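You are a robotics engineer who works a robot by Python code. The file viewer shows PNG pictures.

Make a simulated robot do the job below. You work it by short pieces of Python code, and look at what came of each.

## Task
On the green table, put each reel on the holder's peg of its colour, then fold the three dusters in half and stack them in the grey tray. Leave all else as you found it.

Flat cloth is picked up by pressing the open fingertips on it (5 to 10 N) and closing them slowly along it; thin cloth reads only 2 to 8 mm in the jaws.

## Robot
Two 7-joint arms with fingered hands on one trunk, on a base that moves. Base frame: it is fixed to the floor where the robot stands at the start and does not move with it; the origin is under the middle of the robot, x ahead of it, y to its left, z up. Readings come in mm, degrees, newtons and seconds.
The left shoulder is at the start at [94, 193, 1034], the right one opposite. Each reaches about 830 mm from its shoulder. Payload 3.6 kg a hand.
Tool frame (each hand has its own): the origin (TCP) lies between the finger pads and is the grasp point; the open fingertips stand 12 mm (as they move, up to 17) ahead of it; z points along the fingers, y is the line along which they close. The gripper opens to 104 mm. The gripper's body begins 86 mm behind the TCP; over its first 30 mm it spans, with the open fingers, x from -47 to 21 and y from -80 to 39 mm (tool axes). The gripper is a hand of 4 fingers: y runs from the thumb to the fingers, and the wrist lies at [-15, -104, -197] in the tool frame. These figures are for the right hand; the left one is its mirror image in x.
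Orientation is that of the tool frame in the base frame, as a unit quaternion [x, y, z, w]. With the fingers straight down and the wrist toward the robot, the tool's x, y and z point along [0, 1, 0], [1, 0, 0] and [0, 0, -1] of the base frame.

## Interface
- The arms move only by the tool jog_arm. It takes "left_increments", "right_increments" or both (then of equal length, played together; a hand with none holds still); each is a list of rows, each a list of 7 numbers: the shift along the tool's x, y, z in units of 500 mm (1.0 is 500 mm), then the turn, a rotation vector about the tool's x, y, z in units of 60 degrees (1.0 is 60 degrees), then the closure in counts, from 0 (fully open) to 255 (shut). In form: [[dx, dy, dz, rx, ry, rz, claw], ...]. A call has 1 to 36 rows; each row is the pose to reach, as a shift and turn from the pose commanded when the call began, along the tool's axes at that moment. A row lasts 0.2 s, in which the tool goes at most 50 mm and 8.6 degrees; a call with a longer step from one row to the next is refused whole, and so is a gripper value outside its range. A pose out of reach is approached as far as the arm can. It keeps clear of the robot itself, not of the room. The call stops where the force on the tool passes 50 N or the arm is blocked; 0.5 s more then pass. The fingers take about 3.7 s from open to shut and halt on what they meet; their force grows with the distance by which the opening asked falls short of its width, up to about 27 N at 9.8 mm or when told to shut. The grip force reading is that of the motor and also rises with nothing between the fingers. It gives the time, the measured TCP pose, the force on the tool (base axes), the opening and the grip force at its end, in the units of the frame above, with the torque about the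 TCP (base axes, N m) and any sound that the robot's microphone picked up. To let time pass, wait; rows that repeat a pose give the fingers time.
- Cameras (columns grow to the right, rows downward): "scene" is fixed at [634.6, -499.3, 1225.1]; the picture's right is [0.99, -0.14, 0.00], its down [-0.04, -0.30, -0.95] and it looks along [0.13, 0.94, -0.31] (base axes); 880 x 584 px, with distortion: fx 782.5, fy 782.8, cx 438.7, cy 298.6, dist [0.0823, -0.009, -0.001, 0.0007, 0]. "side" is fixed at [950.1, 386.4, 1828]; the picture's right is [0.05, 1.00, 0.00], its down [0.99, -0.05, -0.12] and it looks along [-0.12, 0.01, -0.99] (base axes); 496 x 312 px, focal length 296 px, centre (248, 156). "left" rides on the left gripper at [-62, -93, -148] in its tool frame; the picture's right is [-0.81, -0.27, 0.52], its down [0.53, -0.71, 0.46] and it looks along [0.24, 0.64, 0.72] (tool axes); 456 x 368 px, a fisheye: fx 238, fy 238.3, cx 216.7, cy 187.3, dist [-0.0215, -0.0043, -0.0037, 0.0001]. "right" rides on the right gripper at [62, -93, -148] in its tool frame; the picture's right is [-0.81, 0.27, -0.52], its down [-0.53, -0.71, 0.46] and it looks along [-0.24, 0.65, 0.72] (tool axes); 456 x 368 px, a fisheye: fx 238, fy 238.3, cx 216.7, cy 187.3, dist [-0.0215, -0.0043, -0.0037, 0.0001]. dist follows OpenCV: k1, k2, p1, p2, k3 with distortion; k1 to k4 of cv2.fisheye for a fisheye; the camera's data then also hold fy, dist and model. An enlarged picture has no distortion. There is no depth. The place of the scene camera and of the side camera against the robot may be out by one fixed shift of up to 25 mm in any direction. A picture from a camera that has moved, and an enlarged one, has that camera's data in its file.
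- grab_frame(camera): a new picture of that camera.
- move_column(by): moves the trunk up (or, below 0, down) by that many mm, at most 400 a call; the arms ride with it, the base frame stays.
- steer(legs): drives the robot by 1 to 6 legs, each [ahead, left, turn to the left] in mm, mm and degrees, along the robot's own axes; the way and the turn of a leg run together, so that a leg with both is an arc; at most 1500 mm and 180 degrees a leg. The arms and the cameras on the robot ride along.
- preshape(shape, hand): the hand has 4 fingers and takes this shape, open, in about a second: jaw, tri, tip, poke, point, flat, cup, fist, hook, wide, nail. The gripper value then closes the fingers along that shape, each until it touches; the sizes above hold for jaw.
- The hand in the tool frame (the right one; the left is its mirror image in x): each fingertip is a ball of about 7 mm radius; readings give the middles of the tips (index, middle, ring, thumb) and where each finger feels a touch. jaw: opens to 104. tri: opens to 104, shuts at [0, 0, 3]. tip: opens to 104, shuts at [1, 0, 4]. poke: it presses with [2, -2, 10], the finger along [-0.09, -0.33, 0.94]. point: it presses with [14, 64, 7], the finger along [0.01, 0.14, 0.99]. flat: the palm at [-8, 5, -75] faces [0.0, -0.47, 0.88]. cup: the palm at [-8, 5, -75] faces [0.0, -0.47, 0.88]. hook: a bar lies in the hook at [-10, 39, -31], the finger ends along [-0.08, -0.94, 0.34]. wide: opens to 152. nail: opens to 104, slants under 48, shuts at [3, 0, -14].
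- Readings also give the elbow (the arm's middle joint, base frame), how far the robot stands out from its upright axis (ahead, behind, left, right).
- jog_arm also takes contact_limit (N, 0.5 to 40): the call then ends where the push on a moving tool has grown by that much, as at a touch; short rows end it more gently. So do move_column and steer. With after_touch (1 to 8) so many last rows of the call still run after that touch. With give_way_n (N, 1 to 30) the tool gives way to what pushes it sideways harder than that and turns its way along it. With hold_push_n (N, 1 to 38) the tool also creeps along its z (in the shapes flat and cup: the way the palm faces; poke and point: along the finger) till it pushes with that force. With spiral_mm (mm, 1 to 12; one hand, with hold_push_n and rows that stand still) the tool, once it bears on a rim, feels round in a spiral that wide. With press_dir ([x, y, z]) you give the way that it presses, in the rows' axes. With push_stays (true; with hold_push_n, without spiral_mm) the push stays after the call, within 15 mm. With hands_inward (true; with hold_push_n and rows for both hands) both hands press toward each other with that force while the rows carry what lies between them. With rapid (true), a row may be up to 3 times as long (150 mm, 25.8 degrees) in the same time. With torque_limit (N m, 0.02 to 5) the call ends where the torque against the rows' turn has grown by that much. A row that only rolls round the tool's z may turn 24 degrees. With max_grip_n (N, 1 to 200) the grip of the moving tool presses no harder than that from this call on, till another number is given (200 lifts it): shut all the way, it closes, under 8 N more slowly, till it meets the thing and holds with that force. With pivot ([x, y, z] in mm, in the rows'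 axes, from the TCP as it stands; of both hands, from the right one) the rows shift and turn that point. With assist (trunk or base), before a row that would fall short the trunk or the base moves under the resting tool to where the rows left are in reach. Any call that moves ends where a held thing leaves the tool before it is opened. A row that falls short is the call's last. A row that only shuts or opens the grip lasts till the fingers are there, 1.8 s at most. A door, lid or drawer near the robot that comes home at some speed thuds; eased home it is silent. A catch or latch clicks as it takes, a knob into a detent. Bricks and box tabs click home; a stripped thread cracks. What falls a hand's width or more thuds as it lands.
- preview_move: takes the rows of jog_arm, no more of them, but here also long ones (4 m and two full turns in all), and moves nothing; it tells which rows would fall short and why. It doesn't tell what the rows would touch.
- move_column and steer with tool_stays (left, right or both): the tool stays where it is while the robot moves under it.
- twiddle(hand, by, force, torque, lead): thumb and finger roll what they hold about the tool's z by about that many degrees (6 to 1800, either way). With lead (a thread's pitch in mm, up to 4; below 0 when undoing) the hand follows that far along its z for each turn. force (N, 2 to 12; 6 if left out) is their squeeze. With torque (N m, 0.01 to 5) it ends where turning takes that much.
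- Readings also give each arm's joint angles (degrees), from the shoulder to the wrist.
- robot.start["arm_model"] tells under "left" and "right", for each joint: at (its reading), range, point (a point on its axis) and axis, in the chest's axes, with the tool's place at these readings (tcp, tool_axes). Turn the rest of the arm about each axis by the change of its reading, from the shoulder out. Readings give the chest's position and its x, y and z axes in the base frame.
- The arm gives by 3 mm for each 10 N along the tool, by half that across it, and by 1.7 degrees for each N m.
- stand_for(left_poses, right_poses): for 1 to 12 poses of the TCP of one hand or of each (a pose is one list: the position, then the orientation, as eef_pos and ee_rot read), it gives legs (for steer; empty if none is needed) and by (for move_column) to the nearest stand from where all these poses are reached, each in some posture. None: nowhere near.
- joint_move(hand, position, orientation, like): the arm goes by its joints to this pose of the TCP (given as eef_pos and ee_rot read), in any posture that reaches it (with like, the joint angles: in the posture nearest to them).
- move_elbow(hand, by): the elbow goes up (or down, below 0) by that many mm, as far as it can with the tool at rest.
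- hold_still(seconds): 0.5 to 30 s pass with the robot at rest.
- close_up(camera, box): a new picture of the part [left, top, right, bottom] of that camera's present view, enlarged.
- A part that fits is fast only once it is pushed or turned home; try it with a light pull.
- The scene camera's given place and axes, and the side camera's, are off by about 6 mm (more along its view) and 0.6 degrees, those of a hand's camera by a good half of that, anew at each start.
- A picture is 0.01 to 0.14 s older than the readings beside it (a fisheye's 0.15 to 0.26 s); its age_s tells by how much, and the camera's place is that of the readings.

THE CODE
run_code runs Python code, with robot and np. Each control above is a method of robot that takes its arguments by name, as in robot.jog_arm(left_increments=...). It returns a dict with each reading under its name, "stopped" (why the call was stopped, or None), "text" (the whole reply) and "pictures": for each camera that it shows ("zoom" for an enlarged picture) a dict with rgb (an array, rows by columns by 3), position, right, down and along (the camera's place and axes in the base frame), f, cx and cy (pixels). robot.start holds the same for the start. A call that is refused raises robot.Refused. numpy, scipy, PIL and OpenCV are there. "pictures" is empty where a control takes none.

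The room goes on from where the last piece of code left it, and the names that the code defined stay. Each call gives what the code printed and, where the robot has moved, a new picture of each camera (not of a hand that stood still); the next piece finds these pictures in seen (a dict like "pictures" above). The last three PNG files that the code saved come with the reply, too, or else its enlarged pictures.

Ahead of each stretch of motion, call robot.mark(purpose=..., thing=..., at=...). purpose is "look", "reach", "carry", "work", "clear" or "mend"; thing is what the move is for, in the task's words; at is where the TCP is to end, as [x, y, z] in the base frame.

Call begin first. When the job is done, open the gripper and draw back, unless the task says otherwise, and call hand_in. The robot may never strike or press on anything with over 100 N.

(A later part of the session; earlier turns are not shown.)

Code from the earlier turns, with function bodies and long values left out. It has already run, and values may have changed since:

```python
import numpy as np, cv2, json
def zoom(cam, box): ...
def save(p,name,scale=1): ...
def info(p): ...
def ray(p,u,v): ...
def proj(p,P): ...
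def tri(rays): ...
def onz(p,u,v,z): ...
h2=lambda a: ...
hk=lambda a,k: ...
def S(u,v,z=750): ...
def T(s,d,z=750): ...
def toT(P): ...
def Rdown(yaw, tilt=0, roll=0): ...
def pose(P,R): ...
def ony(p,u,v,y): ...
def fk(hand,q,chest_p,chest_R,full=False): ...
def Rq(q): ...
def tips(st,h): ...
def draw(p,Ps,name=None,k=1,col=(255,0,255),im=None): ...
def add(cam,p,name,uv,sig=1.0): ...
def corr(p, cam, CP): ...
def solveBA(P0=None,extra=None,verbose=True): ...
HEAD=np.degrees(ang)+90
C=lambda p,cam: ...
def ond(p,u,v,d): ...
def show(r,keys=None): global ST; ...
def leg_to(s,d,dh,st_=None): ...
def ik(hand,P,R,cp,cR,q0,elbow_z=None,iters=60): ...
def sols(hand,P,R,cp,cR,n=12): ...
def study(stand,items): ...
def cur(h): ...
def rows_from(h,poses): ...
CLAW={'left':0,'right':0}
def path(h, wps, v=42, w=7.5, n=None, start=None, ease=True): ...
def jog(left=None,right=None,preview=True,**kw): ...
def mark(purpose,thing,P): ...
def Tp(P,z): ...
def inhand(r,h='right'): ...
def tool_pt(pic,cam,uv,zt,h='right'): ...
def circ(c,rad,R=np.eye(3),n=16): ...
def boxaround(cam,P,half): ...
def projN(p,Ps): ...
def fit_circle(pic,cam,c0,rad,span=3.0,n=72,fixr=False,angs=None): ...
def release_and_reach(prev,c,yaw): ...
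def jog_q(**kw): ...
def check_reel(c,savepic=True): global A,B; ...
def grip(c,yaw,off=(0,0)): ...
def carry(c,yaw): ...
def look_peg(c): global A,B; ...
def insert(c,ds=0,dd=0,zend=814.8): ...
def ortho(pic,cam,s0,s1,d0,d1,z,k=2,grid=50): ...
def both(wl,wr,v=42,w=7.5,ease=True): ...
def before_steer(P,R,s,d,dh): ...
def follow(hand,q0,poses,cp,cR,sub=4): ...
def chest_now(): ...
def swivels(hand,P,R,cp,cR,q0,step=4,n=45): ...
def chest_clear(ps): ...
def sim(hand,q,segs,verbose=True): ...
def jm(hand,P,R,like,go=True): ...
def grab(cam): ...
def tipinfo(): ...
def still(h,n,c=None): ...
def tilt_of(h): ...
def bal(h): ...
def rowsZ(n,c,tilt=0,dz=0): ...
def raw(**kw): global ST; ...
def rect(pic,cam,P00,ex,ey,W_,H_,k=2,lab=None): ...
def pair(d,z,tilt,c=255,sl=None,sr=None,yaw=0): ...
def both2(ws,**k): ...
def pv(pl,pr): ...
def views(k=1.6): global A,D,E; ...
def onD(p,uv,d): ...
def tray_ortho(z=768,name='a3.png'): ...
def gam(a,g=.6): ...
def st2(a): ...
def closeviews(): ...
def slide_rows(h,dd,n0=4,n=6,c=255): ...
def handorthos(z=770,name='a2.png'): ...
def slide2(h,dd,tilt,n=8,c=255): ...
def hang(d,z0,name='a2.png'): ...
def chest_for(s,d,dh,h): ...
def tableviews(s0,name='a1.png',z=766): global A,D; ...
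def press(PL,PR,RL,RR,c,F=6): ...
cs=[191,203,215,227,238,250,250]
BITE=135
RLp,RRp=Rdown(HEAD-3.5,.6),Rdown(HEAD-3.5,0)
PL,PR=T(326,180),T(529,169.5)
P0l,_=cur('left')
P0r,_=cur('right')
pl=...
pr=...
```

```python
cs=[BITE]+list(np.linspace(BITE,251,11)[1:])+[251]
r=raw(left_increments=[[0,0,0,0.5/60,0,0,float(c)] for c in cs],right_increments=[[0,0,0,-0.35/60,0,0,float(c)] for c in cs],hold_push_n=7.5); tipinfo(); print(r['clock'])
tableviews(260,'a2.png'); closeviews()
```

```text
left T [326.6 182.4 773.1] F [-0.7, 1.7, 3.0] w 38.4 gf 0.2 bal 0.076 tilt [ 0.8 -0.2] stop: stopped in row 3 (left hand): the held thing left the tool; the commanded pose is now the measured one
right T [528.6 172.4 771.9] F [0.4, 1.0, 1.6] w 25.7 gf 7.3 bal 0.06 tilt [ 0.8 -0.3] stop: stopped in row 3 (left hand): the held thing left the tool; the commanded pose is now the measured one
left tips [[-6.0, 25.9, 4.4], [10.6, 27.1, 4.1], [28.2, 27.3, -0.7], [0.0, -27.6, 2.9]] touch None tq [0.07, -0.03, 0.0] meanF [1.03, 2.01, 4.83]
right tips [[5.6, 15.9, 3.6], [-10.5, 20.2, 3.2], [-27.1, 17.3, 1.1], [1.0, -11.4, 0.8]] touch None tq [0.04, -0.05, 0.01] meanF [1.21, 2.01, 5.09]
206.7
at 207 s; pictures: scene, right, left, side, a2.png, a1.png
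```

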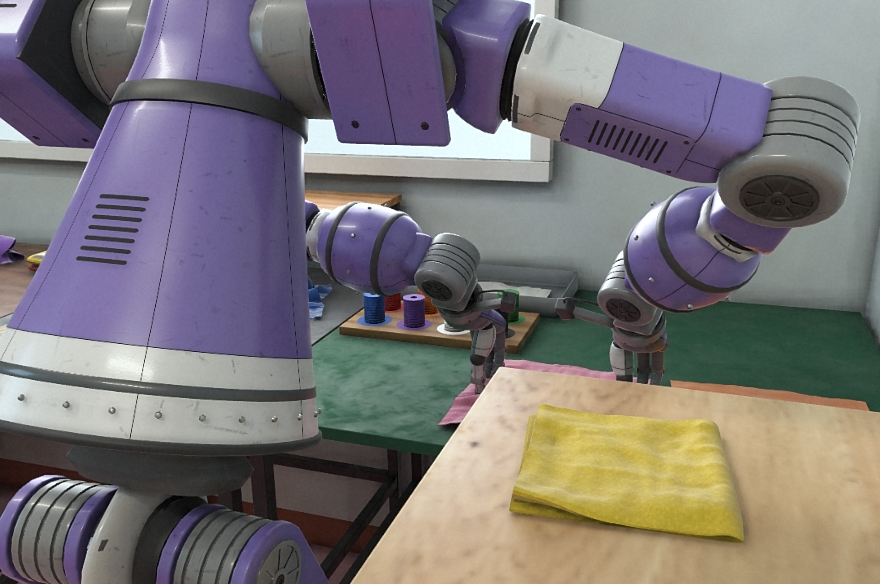

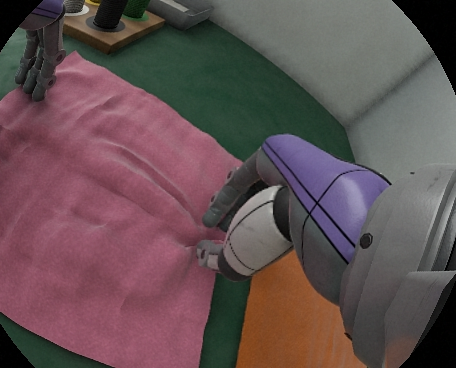

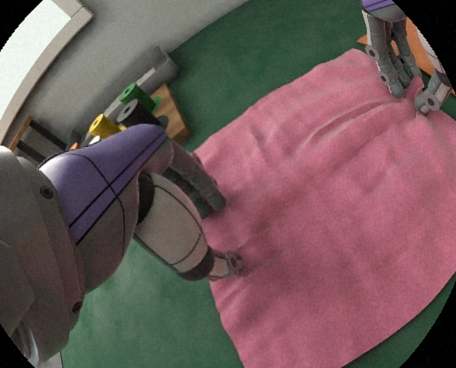

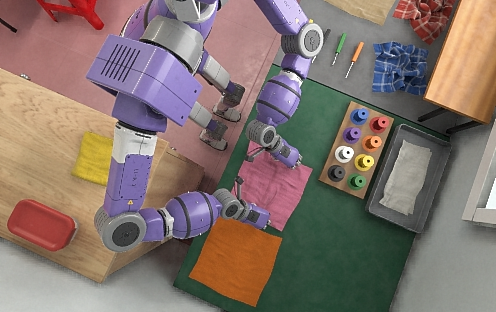

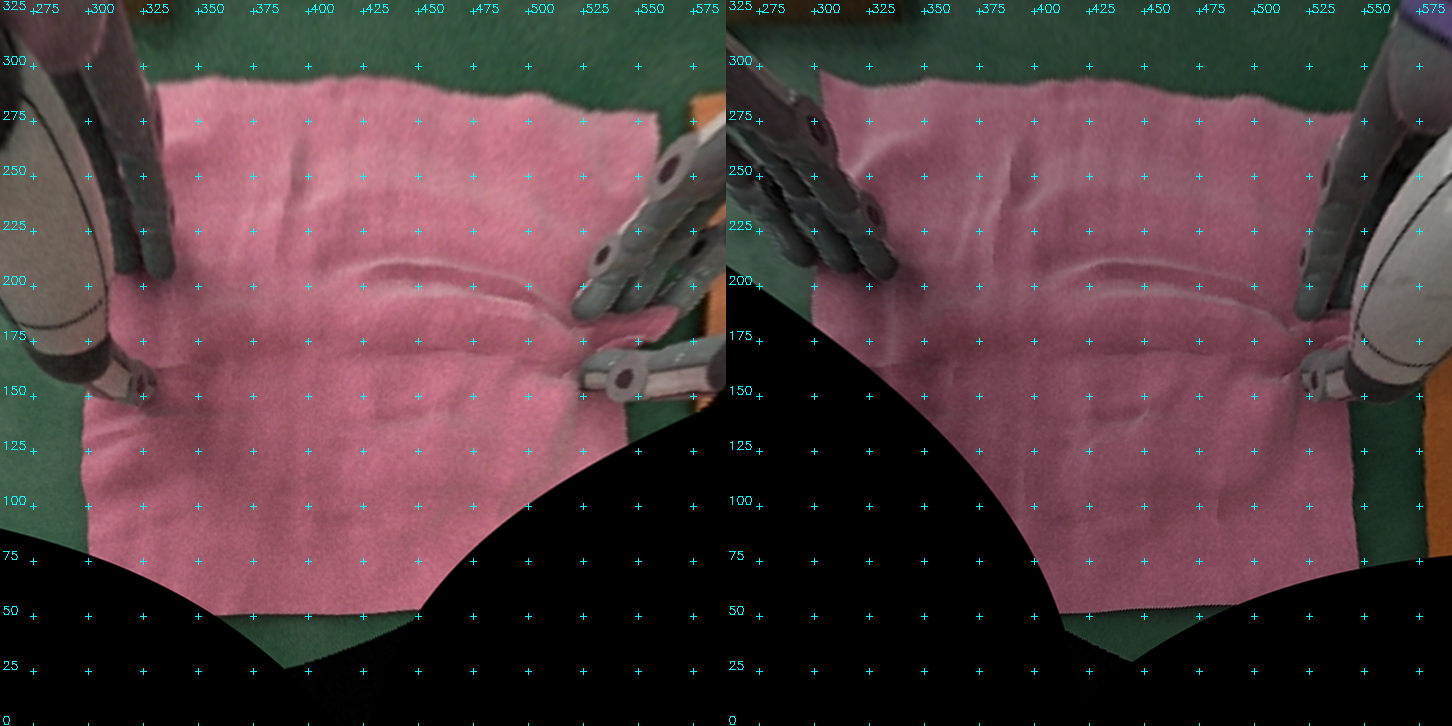

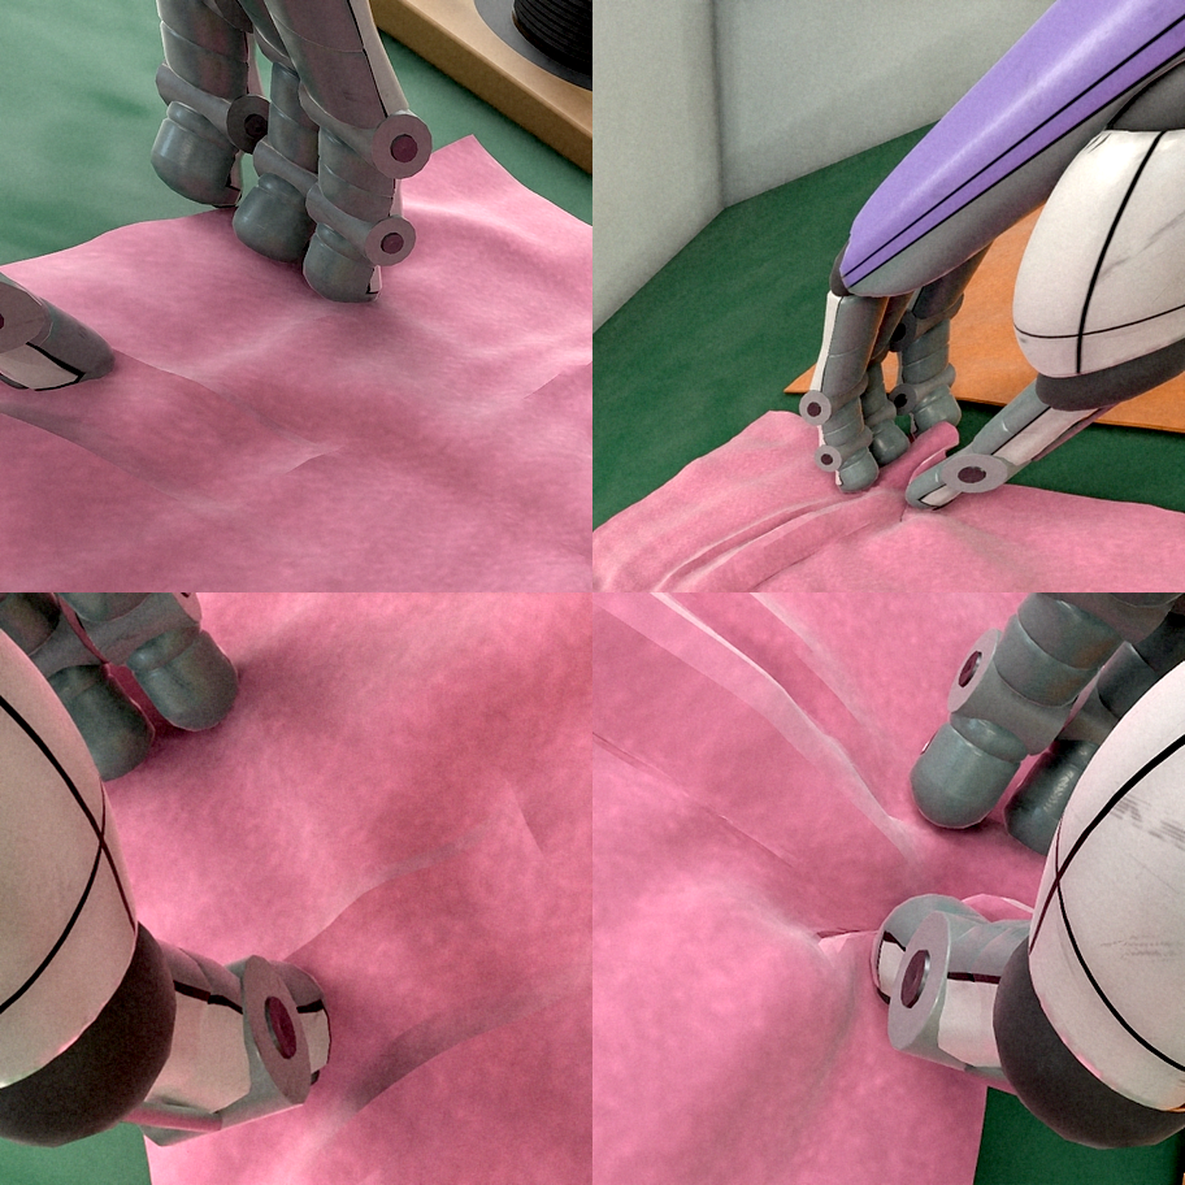

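```python
cs_l=[162,162,162,178,194,210,226,240,252,252]
cs_r=[190,190,190,196,206,216,228,240,252,252]
r=raw(left_increments=[[0,0,0,0.2/60,0,0,float(c)] for c in cs_l],right_increments=[[0,0,0,0.2/60,0,0,float(c)] for c in cs_r],hold_push_n=8); tipinfo(); print(r['clock'])
tableviews(260,'a2.png'); closeviews()
```

```text
left T [327.1 181.9 771.3] F [0.4, 0.6, 0.9] w 17.7 gf 19.5 bal 0.048 tilt [ 0.6 -0.2] stop: stopped in row 5 (left hand): the held thing left the tool; the commanded pose is now the measured one
right T [528.9 171.9 772.1] F [-0.6, 0.1, 0.1] w 18.6 gf 12.9 bal 0.022 tilt [ 0.6 -0.3] stop: stopped in row 5 (left hand): the held thing left the tool; the commanded pose is now the measured one
left tips [[-5.7, 10.6, 2.6], [10.6, 15.4, 1.8], [27.2, 15.1, -0.2], [-1.0, -5.1, -0.8]] touch None tq [0.02, -0.06, -0.06] meanF [-0.33, 1.17, 6.7]
right tips [[6.0, 11.1, 0.9], [-11.0, 12.3, 2.3], [-28.2, 13.7, 0.7], [1.1, -2.9, -1.9]] touch None tq [-0.01, -0.06, -0.03] meanF [0.41, 0.84, 8.05]
208.8
at 210 s; pictures: scene, right, left, side, a2.png, a1.png
```

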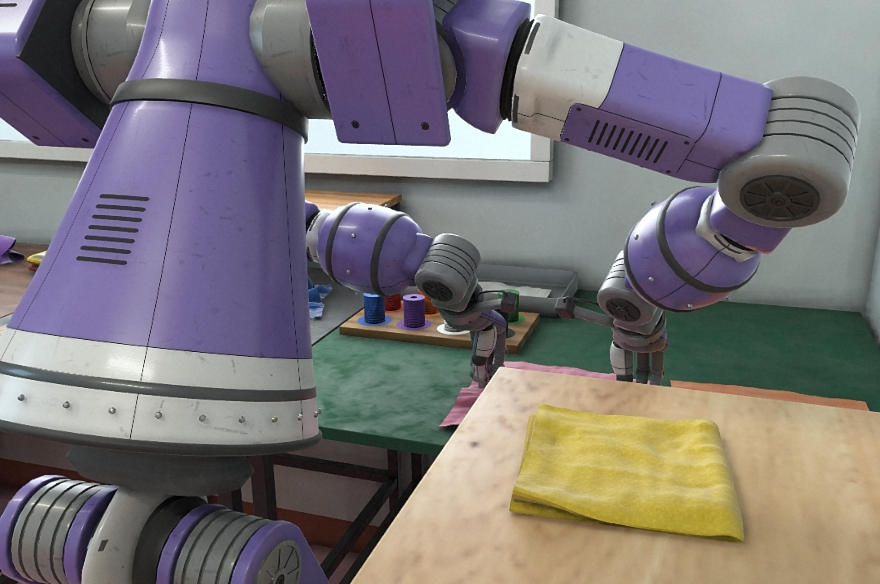

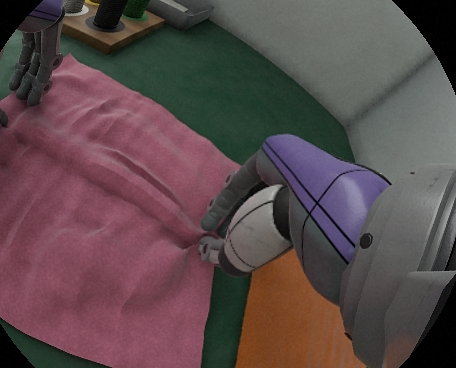

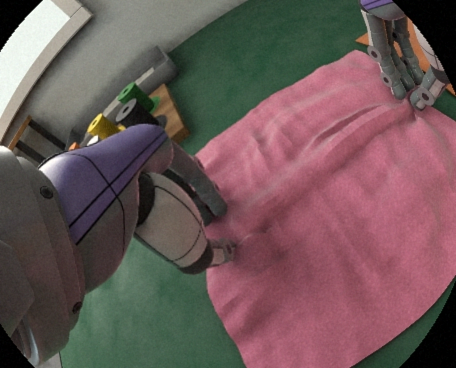

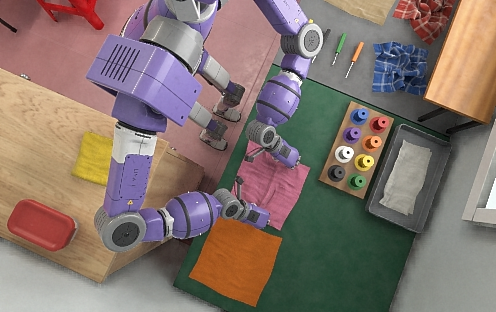

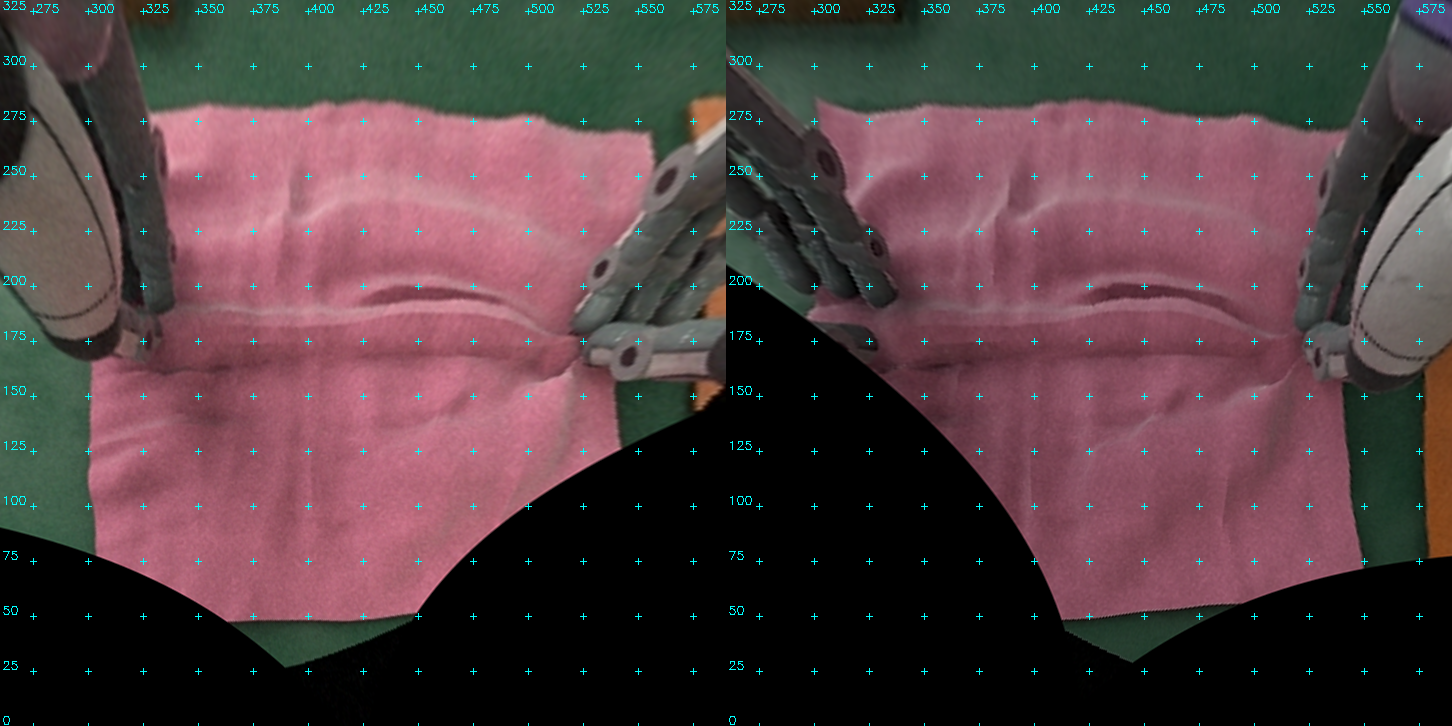

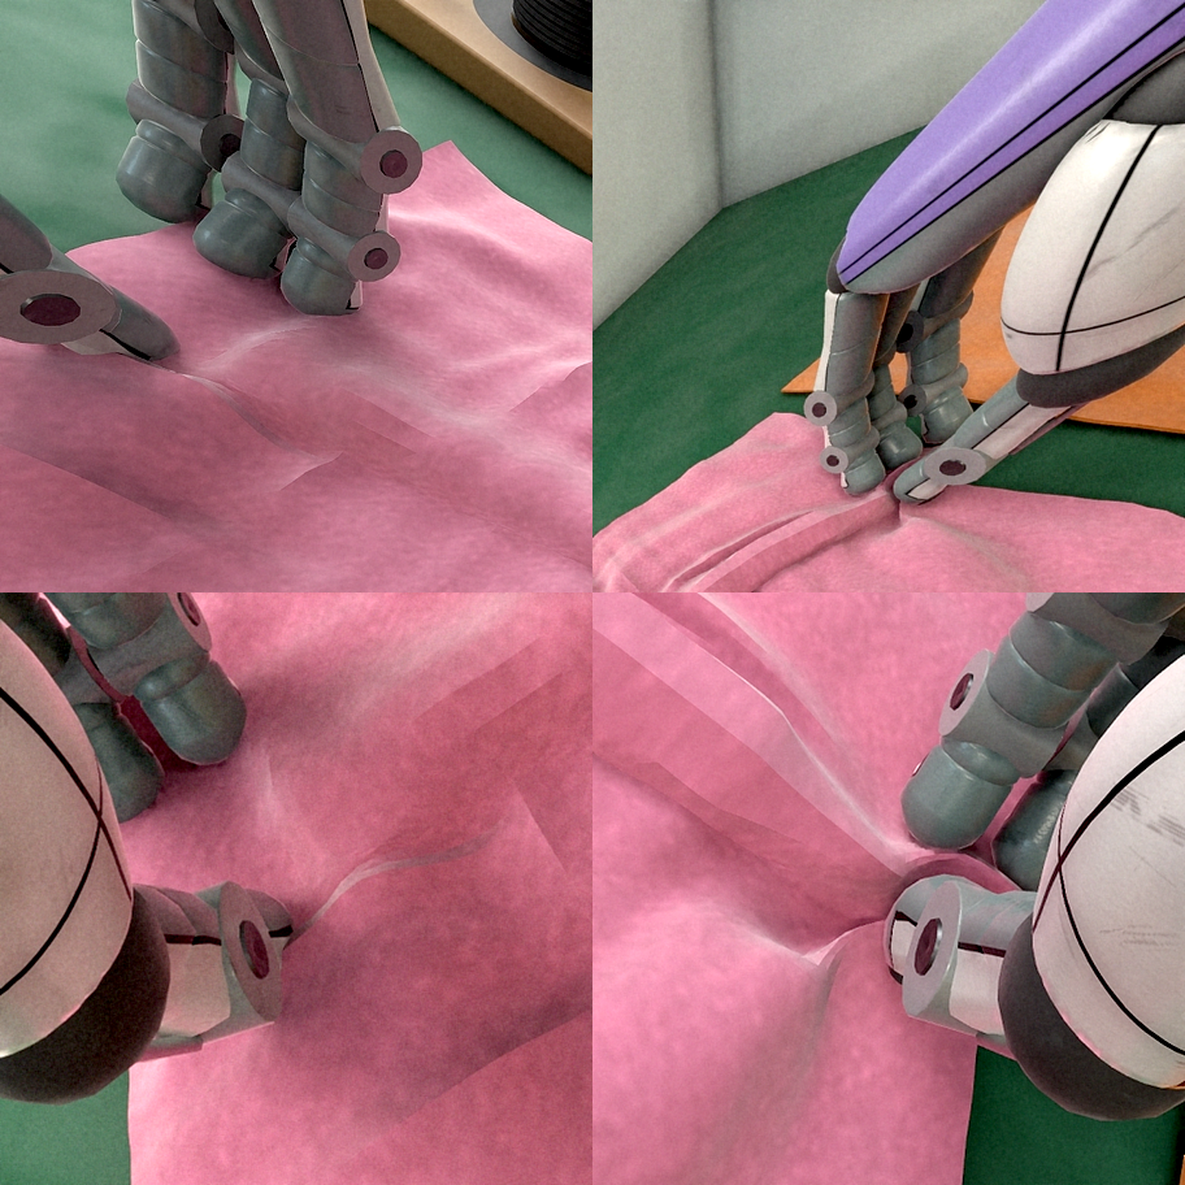

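```python
views()
A2=zoom('right',[120,150,290,320]); D2=zoom('left',[150,150,320,320])
save(np.hstack([st2(D2['rgb']),st2(A2['rgb'])]),'a2.png',1.5)
S=grab('scene'); save(S,'a3.png',1.4)
tipinfo(); print(ST['text'])
```

```text
left tips [[-5.7, 10.6, 2.6], [10.6, 15.4, 1.8], [27.2, 15.1, -0.2], [-1.0, -5.1, -0.8]] touch None tq [0.02, -0.06, -0.06] meanF [-0.33, 1.17, 6.7]
right tips [[6.0, 11.1, 0.9], [-11.0, 12.3, 2.3], [-28.2, 13.7, 0.7], [1.1, -2.9, -1.9]] touch None tq [-0.01, -0.06, -0.03] meanF [0.41, 0.84, 8.05]
clock: 208.8
left_eef_pos: [851.1, 530.6, 771.3]
left_ee_rot: [0.265, 0.964, 0.005, 0.003]
left_ft_force: [0.4, 0.6, 0.9]
left_mean force: [-0.33, 1.17, 6.7]
left_wrist_torque: [0.02, -0.06, -0.06]
left_gripper_width: 17.7
left_gripper_force: 19.5
left_shape: jaw
left_fingertips: [[-5.7, 10.6, 2.6], [10.6, 15.4, 1.8], [27.2, 15.1, -0.2], [-1.0, -5.1, -0.8]]
left_joint angles: [71.6, -1.3, -98.9, 86.0, 12.0, -83.9, 96.3]
left_elbow: [532.1, 577.0, 1028.0]
right_eef_pos: [1026.3, 430.0, 772.1]
right_ee_rot: [0.264, 0.965, 0.004, 0.004]
right_ft_force: [-0.6, 0.1, 0.1]
right_mean force: [0.41, 0.84, 8.05]
right_wrist_torque: [-0.01, -0.06, -0.03]
right_gripper_width: 18.6
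right_gripper_force: 12.9
right_shape: jaw
right_fingertips: [[6.0, 11.1, 0.9], [-11.0, 12.3, 2.3], [-28.2, 13.7, 0.7], [1.1, -2.9, -1.9]]
right_joint angles: [42.5, 76.8, -66.4, 110.9, 10.2, -35.7, 78.0]
right_elbow: [1013.0, 105.0, 1146.0]
left joints allow a turn about the tool's z of: [80.0, -60.0]
right joints allow a turn about the tool's z of: [140.0, -20.0]
trunk travel left (down, up): [-461.0, 75.0]
robot x, y, heading: [532.2, 246.8, 61.6]
stands out: [450.0, 260.0, 260.0, 560.0]
chest position: [550.2, 279.8, 1240.2]
chest axes: [[0.4386, 0.8184, -0.3713], [-0.8814, 0.4723, 0.0], [0.1754, 0.3273, 0.9285]]
stops so far: 1
stopped in row 5 (left hand): the held thing left the tool; the commanded pose is now the measured one
at 210 s; pictures: a1.png, a2.png, a3.png
```

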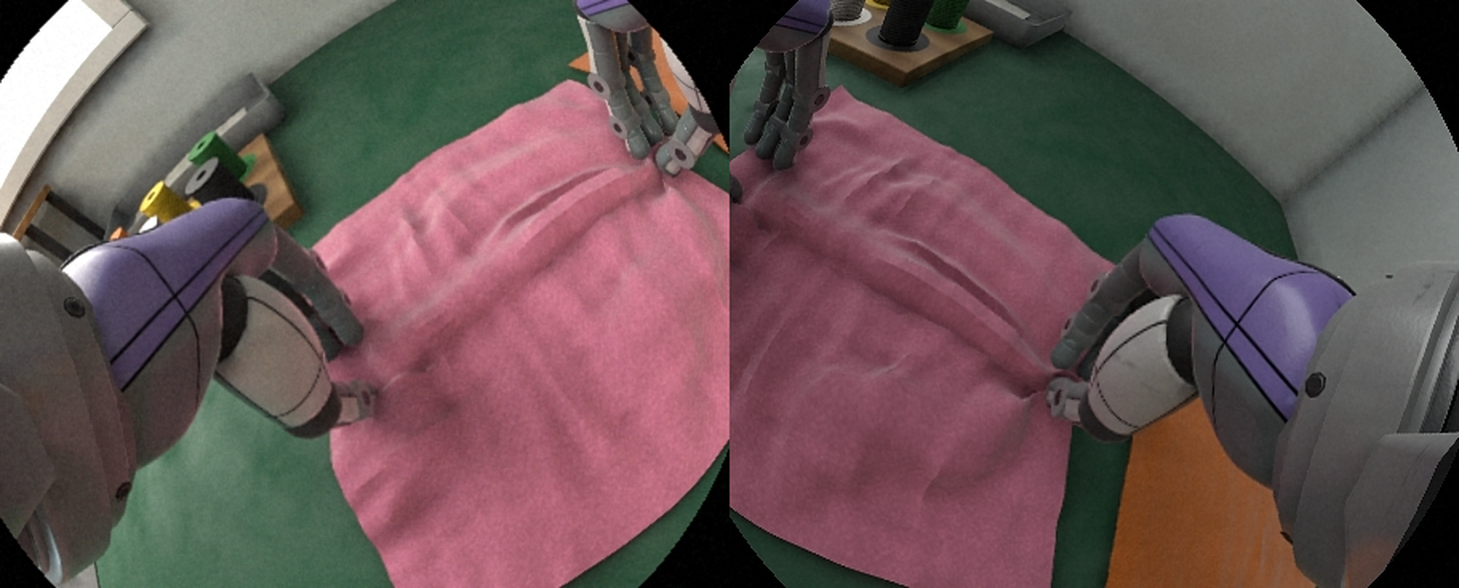

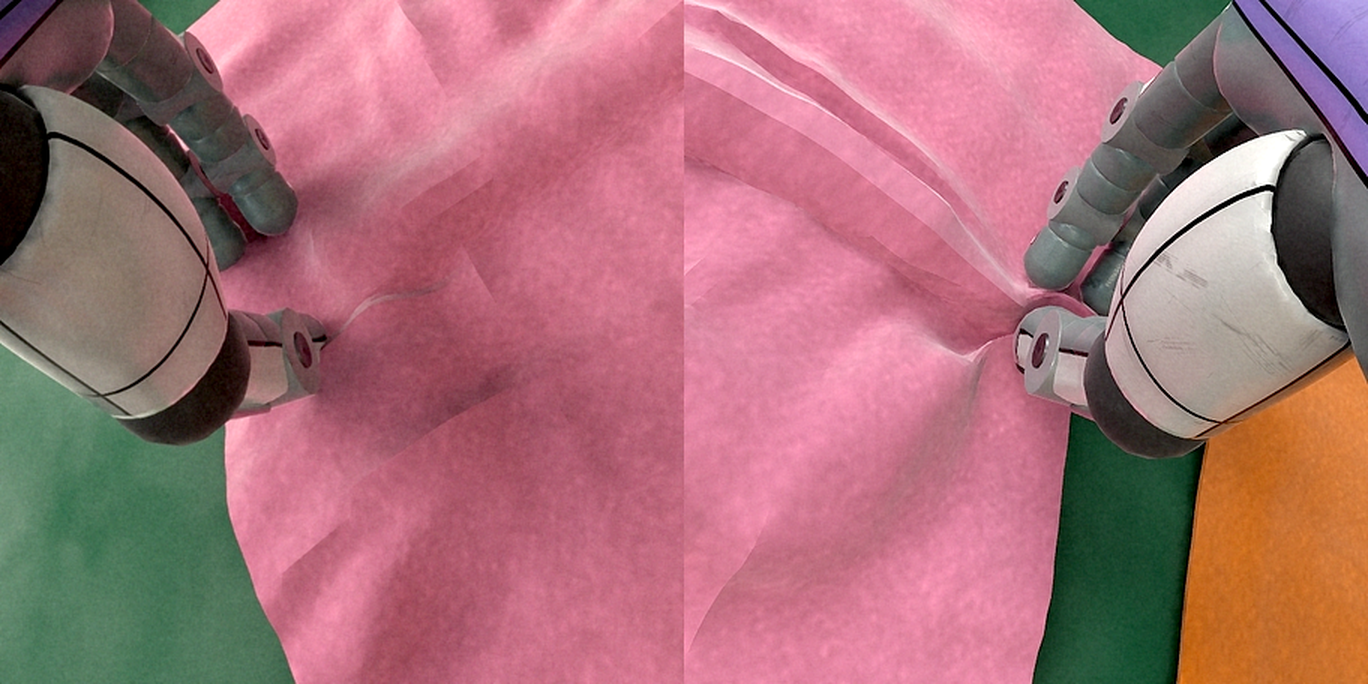

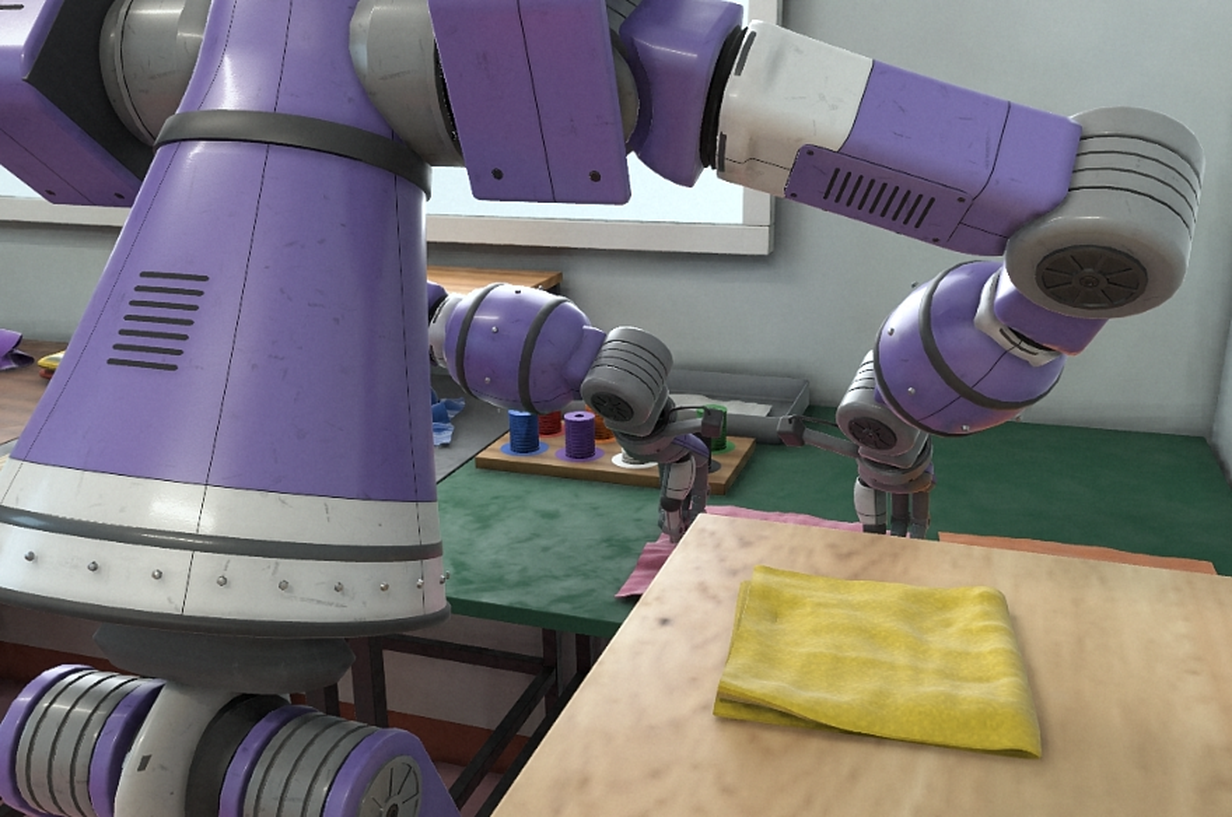

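```python
A=zoom('right',[0,70,70,150]); D=zoom('left',[380,65,450,145])
save(np.hstack([st2(A['rgb']),st2(D['rgb'])]),'a1.png',1.6)
D2=zoom('left',[200,195,280,275])
g=D2['rgb'].astype(float)
lo,hi=np.percentile(g[...,0],[30,99.5])
save(np.clip((g-[lo,lo*.5,lo*.6])/(hi-lo)*255,0,255),'a2.png',2)
print(A['rgb'].shape,D2['rgb'].shape)
```

```text
(456, 456, 3) (456, 456, 3)
at 210 s; pictures: a1.png, a2.png
```

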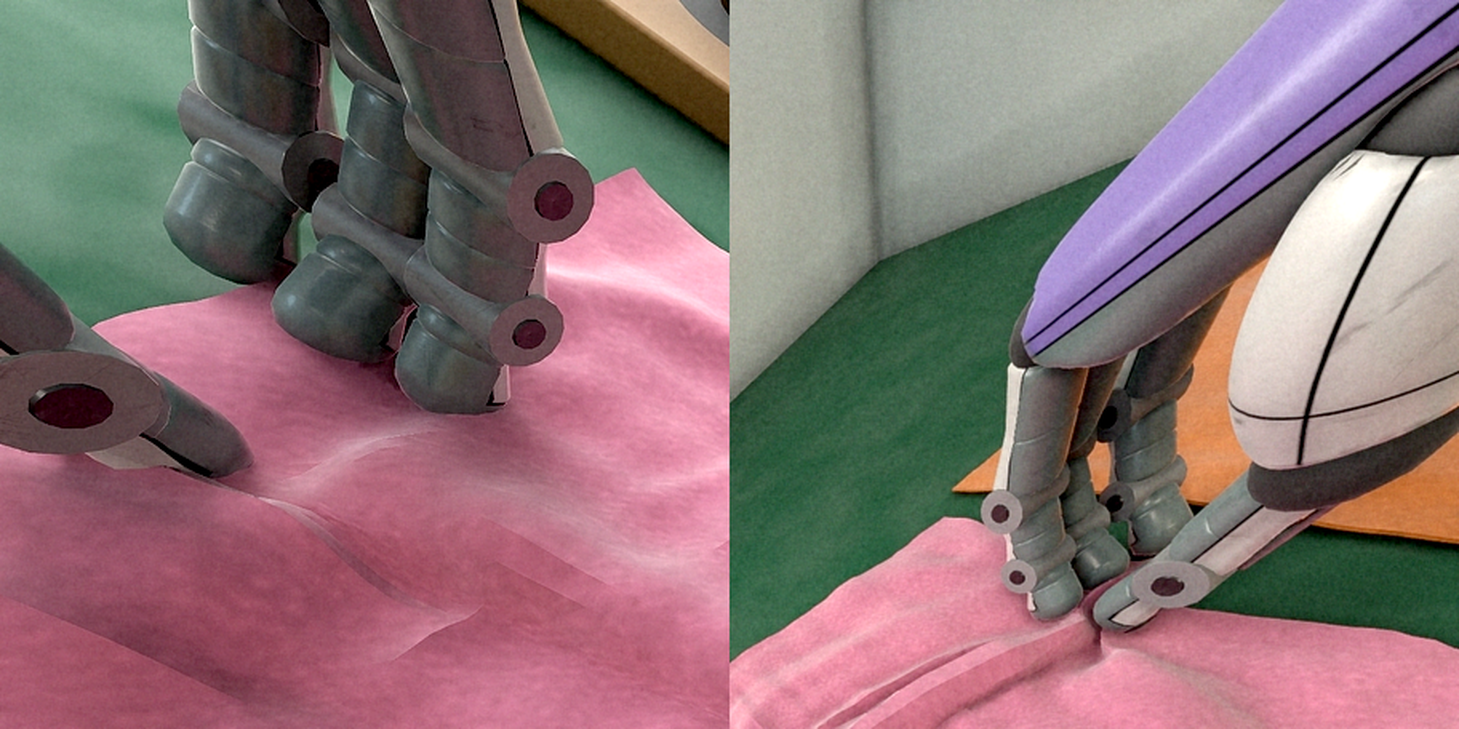

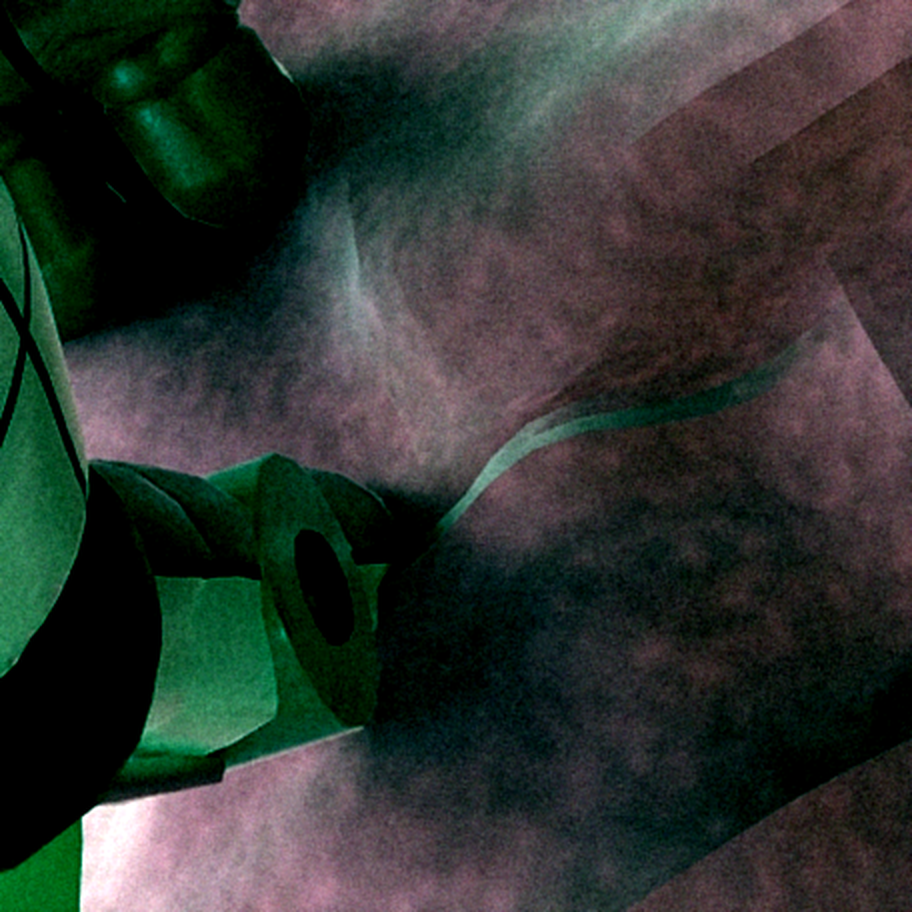

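```python
r=robot.hold_still(seconds=0.5); show(r); tipinfo()
tableviews(260,'a1.png')
```

```text
stopped: None clock 210.2
left T [327.3 182.3 772.9] F [0.1, 0.2, 5.4] w 26.0 gf 0.0 elbowT [  21.3   79.  1029. ] q [71.6, -1.3, -98.8, 86.2, 12.0, -84.0, 96.3]
right T [528.7 172.2 772.4] F [-0.2, -0.2, 0.6] w 14.3 gf 0.5 elbowT [ 664.8 -123.6 1146. ] q [42.5, 76.8, -66.4, 110.9, 10.2, -35.7, 78.0]
baseT [ 172.  -215.8] -1.4 chestT [ 173.1 -178.4 1240.3] bow 21.8 out [460.0, 260.0, 260.0, 560.0] travel [-461.0, 75.0]
left tips [[-6.5, 22.5, 3.8], [10.7, 20.1, 4.5], [27.7, 20.7, 0.2], [0.5, -19.9, 3.0]] touch None tq [-0.04, 0.01, -0.01] meanF [-0.23, -0.04, 4.87]
right tips [[5.9, 14.3, 2.7], [-11.5, 13.1, 3.5], [-27.2, 9.0, 1.4], [-0.3, -10.8, 0.6]] touch None tq [0.05, -0.05, -0.02] meanF [-0.25, -0.26, 0.33]
at 210 s; pictures: scene, side, a1.png
```

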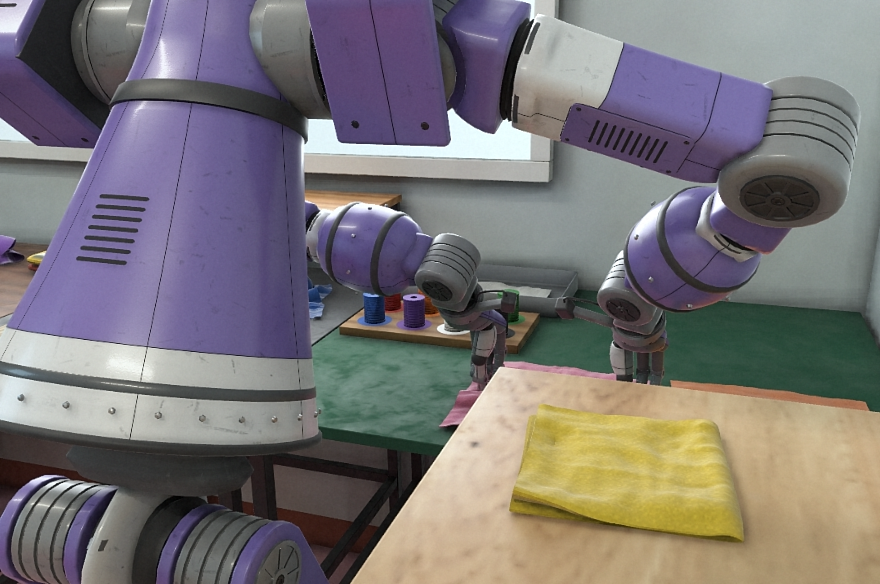

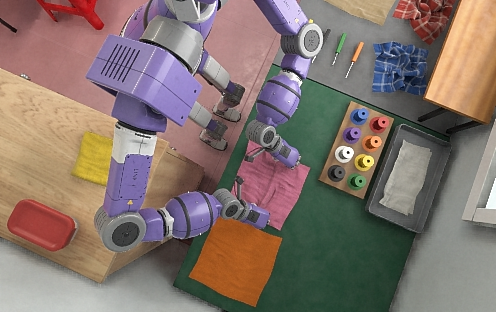

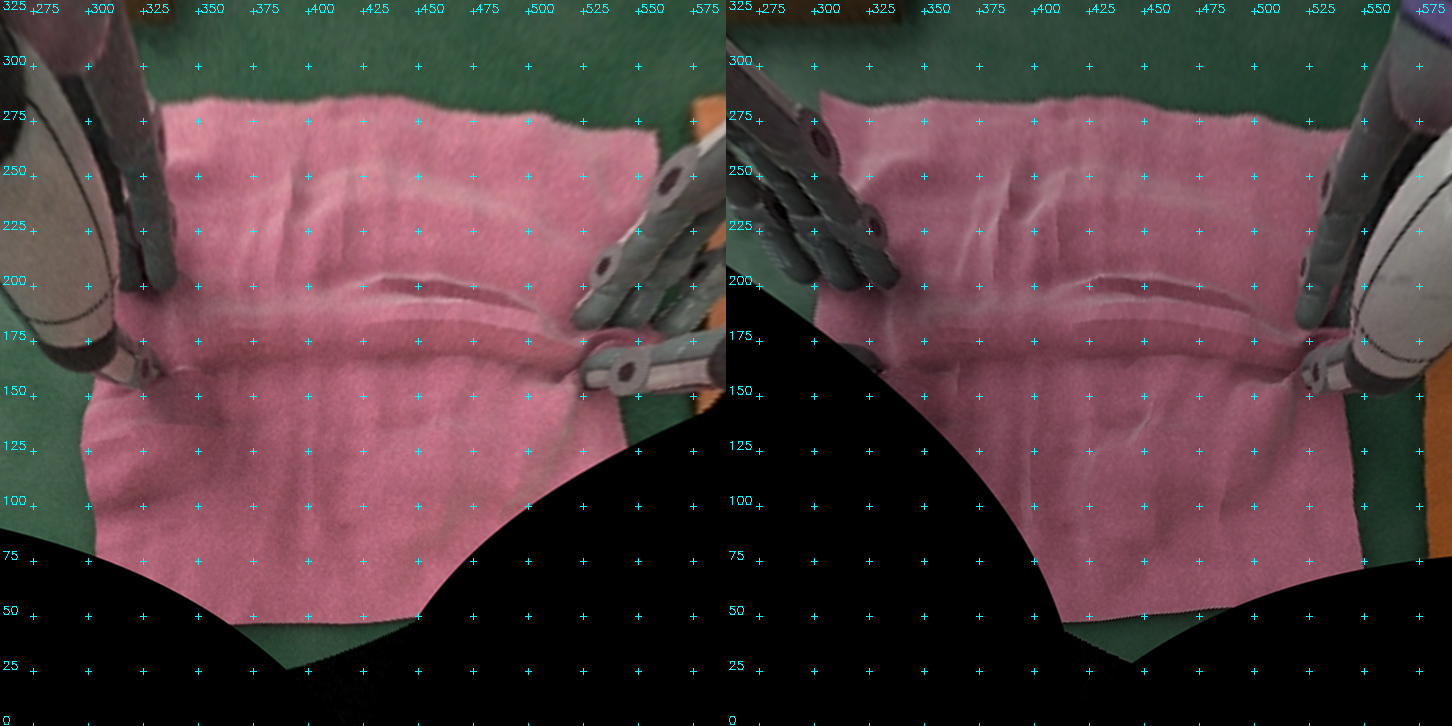

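```python
CLAW['left']=191; CLAW['right']=215
PL0,RL0=cur('left'); PR0,RR0=cur('right')
RLn=Rdown(HEAD-3.5,1)
mark('mend','pink duster',T(328,173,772.5))
pl=path('left',[(T(327.3,181.5,781),RLn,188),(T(327.7,177,784),RLn,170),(T(328,173,780),RLn,157)],v=5,w=4)
n=len(pl); print(n)
pr=[(PR0,RR0,250)]*n
r=jog_q(left=pl,right=pr,max_grip_n=7)
tipinfo()
tableviews(260,'a2.png'); closeviews()
```

```text
6
left T [327.8 173.9 777.8] F [-0.1, 0.1, 0.0] w 38.4 gf 0.0 elb [  22.   77. 1027.] stop: None []
right T [528.8 172.3 772.2] F [-0.5, -0.4, 0.2] w 9.9 gf 6.8 elb [ 665. -124. 1146.] stop: None []
left tips [[-6.5, 26.7, 4.0], [10.5, 27.9, 4.2], [28.1, 27.5, 0.6], [0.6, -27.1, 3.4]] touch None tq [-0.03, 0.0, -0.01] meanF None
right tips [[5.4, 10.0, 2.4], [-11.5, 11.1, 3.0], [-28.5, 8.4, 1.4], [0.6, -5.3, 0.8]] touch None tq [0.05, -0.04, -0.01] meanF None
at 212 s; pictures: scene, right, left, side, a2.png, a1.png
```

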